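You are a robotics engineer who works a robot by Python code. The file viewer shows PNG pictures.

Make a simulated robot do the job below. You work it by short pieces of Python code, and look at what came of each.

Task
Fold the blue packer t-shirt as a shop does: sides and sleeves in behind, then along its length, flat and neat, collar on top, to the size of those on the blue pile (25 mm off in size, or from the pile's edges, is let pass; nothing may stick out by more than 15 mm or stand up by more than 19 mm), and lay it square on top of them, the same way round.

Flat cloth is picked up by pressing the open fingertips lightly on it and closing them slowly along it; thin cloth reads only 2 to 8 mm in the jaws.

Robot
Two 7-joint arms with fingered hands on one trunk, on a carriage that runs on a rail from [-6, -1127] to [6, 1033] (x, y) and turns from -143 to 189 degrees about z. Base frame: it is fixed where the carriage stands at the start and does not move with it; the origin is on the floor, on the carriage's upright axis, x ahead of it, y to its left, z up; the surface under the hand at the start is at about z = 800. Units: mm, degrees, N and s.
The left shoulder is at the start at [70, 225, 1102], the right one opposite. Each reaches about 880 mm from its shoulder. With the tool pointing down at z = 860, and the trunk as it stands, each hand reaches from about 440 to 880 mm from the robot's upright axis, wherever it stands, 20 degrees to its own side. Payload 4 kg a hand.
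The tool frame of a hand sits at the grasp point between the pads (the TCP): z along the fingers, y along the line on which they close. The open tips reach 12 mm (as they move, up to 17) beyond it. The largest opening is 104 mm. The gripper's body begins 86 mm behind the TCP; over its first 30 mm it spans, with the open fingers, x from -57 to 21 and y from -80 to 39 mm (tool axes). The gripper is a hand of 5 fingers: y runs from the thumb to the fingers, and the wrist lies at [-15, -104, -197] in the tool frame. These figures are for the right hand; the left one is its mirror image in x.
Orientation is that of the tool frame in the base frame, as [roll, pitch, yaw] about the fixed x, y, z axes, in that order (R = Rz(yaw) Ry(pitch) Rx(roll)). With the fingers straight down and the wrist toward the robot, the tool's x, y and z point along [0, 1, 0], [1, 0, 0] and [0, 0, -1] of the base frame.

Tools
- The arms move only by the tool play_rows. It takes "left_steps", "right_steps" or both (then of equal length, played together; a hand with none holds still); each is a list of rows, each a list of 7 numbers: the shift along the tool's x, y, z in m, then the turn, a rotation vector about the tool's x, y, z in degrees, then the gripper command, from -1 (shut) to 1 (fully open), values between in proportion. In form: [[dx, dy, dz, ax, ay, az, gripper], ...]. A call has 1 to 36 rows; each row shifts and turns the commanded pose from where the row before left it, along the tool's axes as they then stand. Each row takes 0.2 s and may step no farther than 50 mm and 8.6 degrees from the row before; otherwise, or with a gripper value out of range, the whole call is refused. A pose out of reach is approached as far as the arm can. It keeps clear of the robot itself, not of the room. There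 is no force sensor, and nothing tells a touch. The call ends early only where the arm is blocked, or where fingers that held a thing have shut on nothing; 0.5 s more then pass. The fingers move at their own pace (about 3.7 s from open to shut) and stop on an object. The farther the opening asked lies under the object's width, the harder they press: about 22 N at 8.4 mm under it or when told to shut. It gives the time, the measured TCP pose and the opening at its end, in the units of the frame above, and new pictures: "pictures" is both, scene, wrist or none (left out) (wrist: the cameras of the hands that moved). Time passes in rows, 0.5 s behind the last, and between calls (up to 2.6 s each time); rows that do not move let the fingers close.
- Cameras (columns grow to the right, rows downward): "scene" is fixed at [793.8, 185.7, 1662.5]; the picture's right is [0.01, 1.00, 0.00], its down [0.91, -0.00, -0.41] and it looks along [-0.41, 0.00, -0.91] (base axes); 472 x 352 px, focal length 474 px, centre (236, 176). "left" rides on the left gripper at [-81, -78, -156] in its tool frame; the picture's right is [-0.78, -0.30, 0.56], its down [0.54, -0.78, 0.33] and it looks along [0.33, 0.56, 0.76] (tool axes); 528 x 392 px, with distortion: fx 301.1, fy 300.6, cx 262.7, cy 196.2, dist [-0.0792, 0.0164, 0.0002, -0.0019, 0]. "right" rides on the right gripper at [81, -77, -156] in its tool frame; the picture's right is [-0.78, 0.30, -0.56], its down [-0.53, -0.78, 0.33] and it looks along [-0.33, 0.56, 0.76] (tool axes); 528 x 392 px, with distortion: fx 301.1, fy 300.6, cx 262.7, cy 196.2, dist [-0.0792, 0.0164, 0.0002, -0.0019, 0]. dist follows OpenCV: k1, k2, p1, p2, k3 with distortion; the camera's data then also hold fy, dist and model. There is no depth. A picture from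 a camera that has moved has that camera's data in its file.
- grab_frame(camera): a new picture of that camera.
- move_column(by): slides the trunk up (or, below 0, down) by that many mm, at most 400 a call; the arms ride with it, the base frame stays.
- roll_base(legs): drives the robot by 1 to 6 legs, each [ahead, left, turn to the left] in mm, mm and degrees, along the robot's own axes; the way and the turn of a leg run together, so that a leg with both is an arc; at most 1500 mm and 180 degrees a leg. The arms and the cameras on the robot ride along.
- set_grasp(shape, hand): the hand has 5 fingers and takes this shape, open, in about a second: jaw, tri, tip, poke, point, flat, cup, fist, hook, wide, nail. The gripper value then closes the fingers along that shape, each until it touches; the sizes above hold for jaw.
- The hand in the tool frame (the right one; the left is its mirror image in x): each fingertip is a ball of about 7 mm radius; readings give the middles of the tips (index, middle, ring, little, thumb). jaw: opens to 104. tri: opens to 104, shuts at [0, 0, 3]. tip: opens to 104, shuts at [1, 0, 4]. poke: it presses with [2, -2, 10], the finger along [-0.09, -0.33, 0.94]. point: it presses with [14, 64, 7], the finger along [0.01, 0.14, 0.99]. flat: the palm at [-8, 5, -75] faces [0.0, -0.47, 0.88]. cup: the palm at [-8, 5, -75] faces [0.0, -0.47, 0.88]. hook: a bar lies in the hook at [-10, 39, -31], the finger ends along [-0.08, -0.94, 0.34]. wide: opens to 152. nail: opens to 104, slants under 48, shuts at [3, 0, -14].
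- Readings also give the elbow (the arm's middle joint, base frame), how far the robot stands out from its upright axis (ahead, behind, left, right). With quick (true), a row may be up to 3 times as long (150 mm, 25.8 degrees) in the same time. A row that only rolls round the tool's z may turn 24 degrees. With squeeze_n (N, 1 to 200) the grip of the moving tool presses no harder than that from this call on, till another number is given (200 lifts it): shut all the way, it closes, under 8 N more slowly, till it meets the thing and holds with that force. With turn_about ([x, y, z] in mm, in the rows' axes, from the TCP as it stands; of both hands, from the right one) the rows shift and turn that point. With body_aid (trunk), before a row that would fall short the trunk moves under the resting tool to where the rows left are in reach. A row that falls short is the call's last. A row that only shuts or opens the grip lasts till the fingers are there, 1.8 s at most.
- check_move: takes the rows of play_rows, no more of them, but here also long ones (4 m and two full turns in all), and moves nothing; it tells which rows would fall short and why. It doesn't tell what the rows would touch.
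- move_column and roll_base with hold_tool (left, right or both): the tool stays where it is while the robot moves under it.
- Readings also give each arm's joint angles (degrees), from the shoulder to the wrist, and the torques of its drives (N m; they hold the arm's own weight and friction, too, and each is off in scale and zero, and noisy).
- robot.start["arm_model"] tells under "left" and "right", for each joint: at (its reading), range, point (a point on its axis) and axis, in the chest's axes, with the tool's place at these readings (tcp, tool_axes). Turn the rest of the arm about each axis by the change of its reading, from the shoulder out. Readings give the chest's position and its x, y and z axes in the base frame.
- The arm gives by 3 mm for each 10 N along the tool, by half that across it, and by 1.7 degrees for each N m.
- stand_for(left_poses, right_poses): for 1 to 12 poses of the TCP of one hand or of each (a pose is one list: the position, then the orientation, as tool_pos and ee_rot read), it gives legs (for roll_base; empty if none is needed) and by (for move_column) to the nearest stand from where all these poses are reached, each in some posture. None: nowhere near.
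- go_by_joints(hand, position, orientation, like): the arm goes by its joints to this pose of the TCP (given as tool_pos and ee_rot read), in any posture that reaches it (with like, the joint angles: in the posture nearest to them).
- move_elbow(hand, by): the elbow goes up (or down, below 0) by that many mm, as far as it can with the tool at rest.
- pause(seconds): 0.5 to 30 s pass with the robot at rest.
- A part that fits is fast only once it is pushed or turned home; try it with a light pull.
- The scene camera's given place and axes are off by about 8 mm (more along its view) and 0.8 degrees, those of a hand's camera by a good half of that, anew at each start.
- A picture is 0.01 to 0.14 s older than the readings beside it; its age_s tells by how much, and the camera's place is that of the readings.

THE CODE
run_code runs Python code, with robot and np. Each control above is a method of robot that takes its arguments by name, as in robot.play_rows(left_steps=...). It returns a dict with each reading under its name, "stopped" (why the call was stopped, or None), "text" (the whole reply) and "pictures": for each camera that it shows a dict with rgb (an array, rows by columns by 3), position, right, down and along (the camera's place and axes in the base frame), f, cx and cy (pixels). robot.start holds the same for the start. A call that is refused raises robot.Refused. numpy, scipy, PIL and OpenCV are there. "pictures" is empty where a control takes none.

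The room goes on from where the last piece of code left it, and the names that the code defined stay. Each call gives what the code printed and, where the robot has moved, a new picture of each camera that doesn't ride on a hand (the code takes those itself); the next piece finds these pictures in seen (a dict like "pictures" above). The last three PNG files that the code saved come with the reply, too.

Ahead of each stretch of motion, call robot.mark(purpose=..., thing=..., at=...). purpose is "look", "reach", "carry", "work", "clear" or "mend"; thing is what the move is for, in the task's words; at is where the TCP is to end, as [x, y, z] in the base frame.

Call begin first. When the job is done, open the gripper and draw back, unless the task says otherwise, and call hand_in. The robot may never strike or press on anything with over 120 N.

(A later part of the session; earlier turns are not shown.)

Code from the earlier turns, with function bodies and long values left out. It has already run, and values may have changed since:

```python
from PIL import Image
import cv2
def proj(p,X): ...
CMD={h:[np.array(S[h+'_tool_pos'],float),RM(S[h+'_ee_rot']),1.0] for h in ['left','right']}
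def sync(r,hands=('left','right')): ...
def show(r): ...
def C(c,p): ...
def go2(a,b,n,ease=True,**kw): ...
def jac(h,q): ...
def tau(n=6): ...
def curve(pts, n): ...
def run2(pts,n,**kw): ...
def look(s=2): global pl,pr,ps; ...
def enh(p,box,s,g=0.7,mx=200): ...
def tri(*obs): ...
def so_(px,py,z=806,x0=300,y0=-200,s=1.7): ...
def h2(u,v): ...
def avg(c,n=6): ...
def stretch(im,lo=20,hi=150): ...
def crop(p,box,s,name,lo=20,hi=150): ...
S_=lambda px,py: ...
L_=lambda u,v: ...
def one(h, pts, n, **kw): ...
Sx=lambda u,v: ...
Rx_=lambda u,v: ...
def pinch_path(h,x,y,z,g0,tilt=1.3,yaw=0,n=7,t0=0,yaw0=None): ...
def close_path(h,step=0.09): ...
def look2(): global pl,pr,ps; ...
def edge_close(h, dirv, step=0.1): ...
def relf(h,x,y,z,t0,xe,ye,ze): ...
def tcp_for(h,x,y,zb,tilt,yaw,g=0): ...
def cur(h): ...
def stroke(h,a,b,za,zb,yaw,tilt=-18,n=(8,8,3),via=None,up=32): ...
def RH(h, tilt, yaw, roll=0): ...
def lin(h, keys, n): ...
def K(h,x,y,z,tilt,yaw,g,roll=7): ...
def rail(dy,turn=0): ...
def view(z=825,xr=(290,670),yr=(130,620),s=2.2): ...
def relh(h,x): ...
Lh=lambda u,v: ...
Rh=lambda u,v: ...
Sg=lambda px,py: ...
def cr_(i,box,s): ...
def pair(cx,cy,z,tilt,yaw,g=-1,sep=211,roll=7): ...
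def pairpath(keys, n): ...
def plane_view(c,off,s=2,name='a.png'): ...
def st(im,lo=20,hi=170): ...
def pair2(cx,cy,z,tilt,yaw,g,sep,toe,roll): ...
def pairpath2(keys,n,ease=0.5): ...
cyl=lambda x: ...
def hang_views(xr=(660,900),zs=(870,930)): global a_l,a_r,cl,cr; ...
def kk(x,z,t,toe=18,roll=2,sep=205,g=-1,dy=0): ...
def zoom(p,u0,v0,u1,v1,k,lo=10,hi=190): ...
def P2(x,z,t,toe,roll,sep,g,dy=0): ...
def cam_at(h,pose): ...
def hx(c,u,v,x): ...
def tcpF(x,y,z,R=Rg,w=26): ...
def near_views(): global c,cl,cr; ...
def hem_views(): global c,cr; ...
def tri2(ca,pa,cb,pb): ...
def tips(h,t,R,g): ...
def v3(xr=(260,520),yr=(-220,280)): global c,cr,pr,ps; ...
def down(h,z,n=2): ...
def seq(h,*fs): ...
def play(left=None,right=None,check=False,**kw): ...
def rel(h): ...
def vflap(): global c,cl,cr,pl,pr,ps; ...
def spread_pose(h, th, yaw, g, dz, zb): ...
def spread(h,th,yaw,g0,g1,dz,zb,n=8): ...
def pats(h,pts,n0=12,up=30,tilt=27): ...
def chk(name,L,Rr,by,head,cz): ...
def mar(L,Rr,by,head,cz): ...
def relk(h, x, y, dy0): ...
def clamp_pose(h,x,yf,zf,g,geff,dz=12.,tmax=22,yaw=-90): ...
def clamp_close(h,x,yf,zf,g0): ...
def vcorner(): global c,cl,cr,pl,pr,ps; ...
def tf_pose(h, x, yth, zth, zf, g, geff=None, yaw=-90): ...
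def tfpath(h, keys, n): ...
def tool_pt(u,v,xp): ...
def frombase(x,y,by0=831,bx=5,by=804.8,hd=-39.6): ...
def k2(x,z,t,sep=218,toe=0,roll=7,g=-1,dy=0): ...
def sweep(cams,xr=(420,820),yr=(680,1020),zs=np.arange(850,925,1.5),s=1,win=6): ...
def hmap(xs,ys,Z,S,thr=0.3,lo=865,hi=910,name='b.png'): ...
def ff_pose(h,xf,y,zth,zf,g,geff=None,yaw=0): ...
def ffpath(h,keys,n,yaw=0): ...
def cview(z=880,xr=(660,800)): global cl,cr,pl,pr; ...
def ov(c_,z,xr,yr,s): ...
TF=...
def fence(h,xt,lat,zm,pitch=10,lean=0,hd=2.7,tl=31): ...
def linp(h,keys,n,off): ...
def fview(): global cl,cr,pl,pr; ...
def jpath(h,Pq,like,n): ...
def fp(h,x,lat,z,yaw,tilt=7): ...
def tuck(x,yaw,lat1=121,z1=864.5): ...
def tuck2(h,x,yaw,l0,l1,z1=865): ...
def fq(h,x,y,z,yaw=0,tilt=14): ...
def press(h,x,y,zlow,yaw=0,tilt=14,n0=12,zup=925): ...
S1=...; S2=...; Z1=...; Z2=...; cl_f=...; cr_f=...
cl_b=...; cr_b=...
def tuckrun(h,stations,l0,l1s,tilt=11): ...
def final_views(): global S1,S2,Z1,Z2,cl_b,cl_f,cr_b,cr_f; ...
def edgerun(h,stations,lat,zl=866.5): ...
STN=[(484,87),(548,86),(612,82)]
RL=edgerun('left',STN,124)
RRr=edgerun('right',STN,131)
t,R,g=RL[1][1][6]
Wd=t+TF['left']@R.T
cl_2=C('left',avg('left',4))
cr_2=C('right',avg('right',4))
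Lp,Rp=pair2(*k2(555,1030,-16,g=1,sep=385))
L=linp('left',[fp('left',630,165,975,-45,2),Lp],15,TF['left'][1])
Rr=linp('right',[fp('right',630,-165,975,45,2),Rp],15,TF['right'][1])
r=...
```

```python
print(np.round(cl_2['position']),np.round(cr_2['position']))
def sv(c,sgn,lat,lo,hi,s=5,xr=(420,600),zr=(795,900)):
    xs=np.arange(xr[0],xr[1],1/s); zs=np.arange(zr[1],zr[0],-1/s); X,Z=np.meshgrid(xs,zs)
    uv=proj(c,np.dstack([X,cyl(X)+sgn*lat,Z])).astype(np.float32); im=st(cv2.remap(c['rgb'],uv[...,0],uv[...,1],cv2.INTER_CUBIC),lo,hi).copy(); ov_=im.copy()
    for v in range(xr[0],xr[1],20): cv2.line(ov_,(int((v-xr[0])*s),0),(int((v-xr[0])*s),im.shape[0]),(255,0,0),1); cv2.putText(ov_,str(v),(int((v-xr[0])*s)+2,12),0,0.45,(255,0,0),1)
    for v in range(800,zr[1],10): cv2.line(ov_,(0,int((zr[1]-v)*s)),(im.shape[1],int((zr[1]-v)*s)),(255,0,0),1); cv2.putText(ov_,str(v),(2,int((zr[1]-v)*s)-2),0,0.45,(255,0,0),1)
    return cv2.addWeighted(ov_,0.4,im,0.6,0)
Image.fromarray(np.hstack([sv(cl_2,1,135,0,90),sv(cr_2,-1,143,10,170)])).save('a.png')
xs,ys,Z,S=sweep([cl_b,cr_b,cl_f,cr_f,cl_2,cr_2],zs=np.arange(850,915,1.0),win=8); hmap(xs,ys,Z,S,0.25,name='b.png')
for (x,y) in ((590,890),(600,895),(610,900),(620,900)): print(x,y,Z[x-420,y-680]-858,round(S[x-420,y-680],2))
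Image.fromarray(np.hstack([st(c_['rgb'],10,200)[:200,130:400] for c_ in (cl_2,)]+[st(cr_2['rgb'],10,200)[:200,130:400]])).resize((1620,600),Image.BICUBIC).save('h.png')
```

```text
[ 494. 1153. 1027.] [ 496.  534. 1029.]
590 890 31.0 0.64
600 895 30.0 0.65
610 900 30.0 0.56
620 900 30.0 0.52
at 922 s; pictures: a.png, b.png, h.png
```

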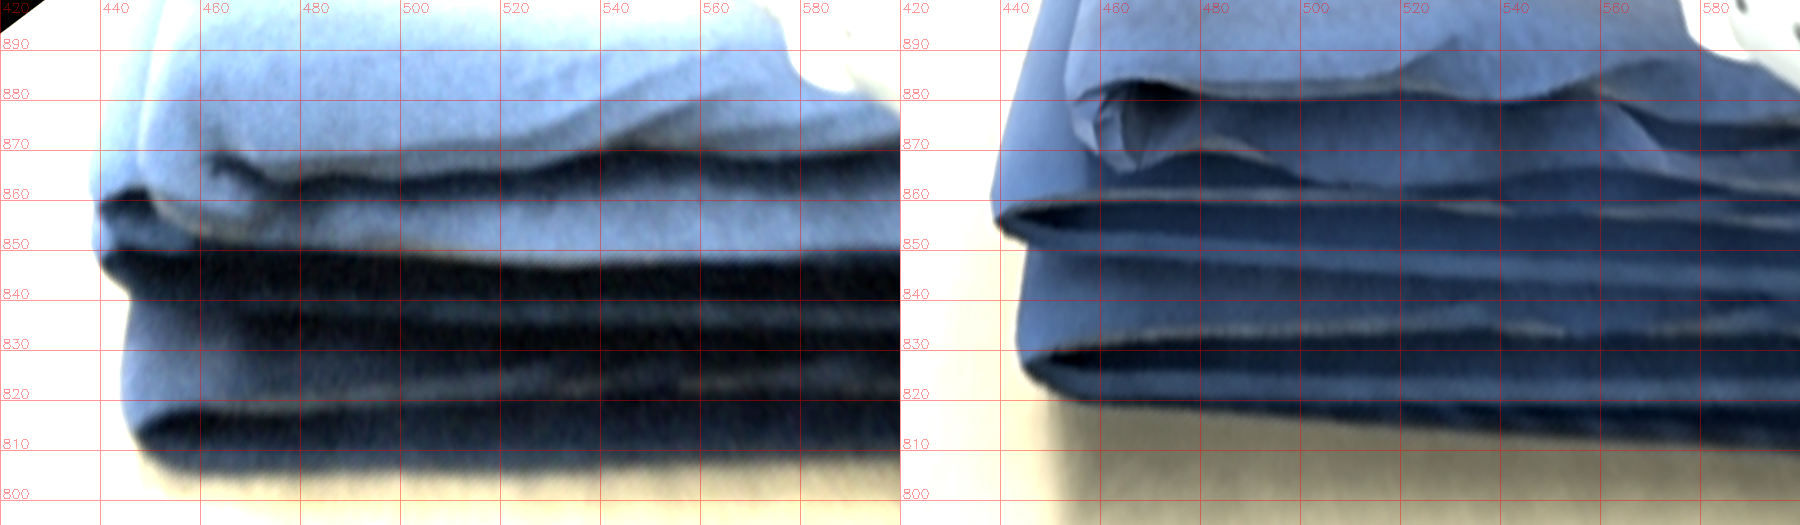

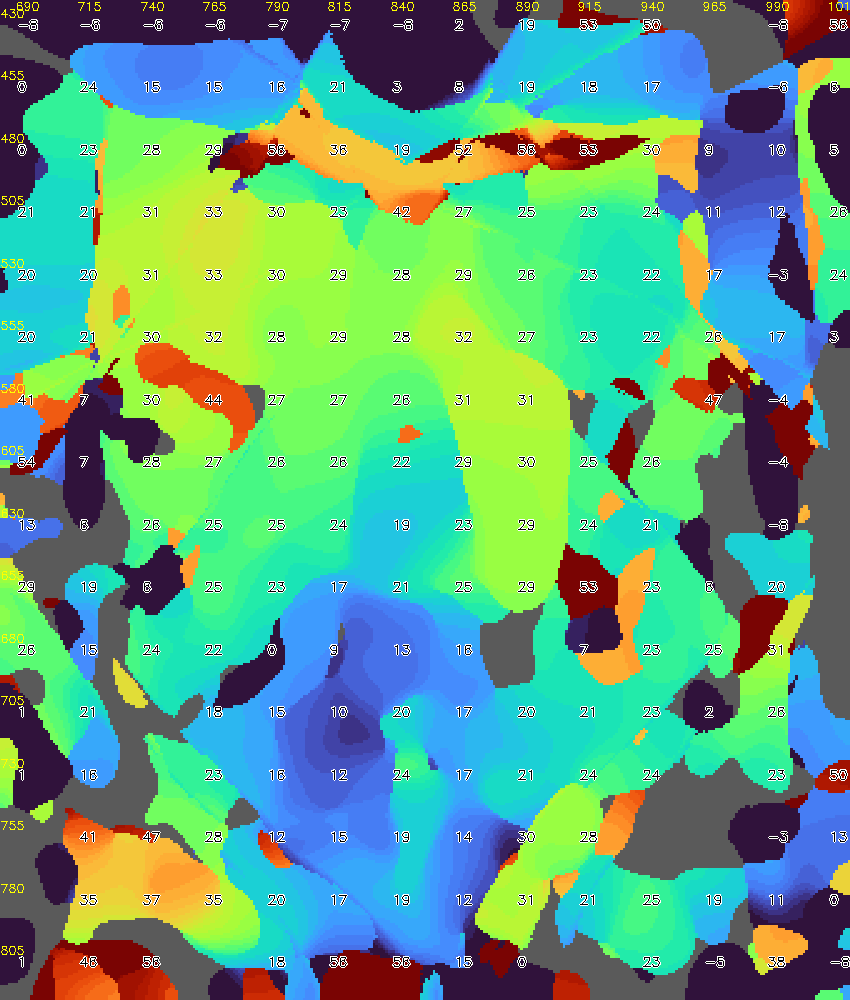

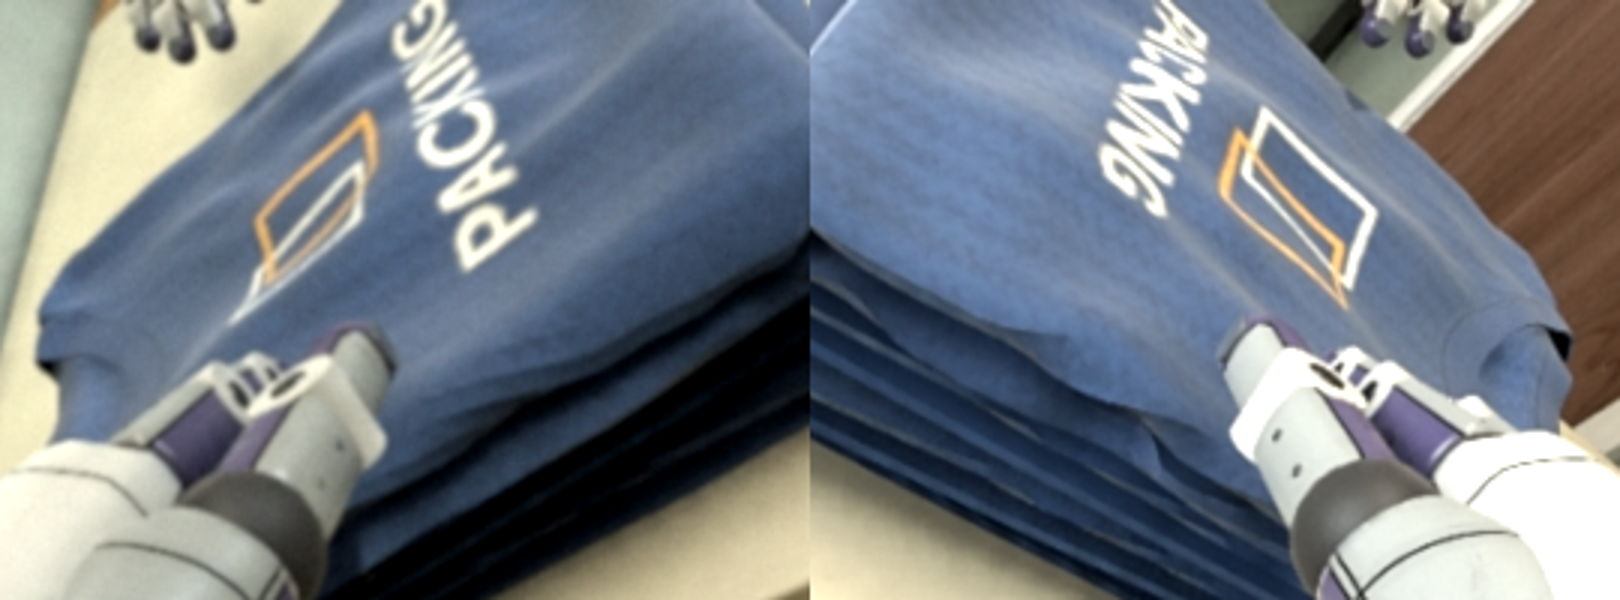

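```python
robot.mark(purpose='clear',thing='blue packer t-shirt',at=[421,1031,1065])
for h in ('left','right'):
    r=robot.set_grasp(shape='jaw',hand=h); sync(r); CMD[h][2]=1.0
show(r)
pl=avg('left',4); pr=avg('right',4)
Image.fromarray(np.hstack([st(pl['rgb'],10,200),st(pr['rgb'],10,200)])).resize((1584,588),Image.BICUBIC).save('h.png')
```

```text
t 923.9 stopped None
left [421.0, 1030.5, 1064.7] [-175.1, 7.4, 92.6] w 95.2 cmd [ 421.  1030.5 1064.7] q [97.8, 69.2, -107.4, 140.9, 52.6, -68.5, 85.0] tau [8.7, -0.78, 3.99, -0.13, -0.37, 0.22, -0.13] elb [215.0, 1362.0, 1316.0]
right [439.4, 647.3, 1064.8] [-175.1, -6.8, 92.8] w 100.1 cmd [ 439.4  647.3 1064.8] q [101.7, 62.1, -111.2, 136.5, 54.6, -64.5, 82.9] tau [11.02, -1.1, 5.21, 0.37, -0.54, 0.19, -0.09] elb [247.0, 309.0, 1332.0]
base [5.3, 830.6, -0.1] [5.1, 826.6, 1303.3]
at 928 s; pictures: scene, h.png
```

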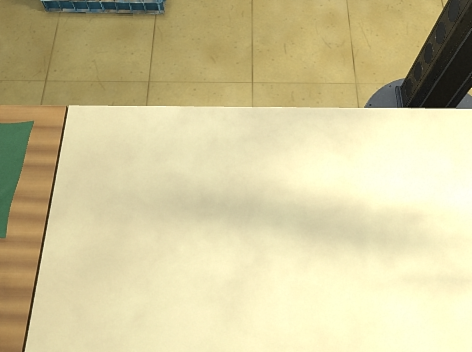

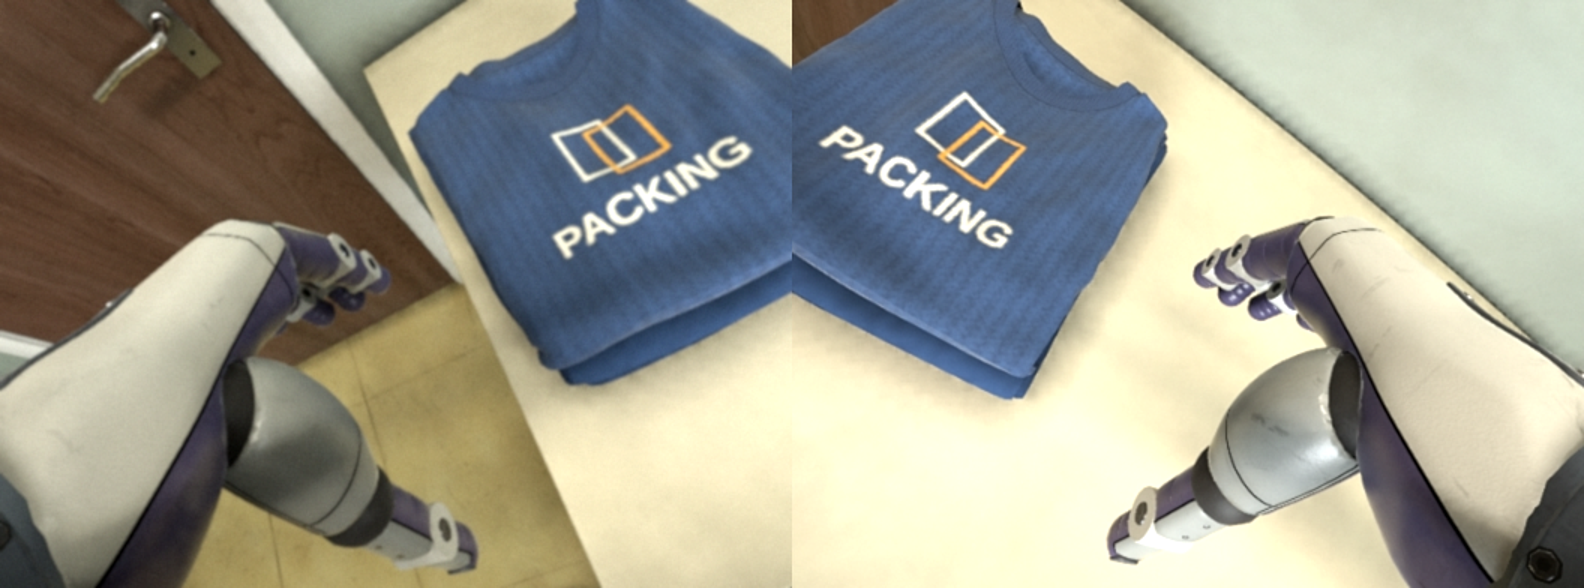

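Request:
hand_in()

```text
Handed in.
```

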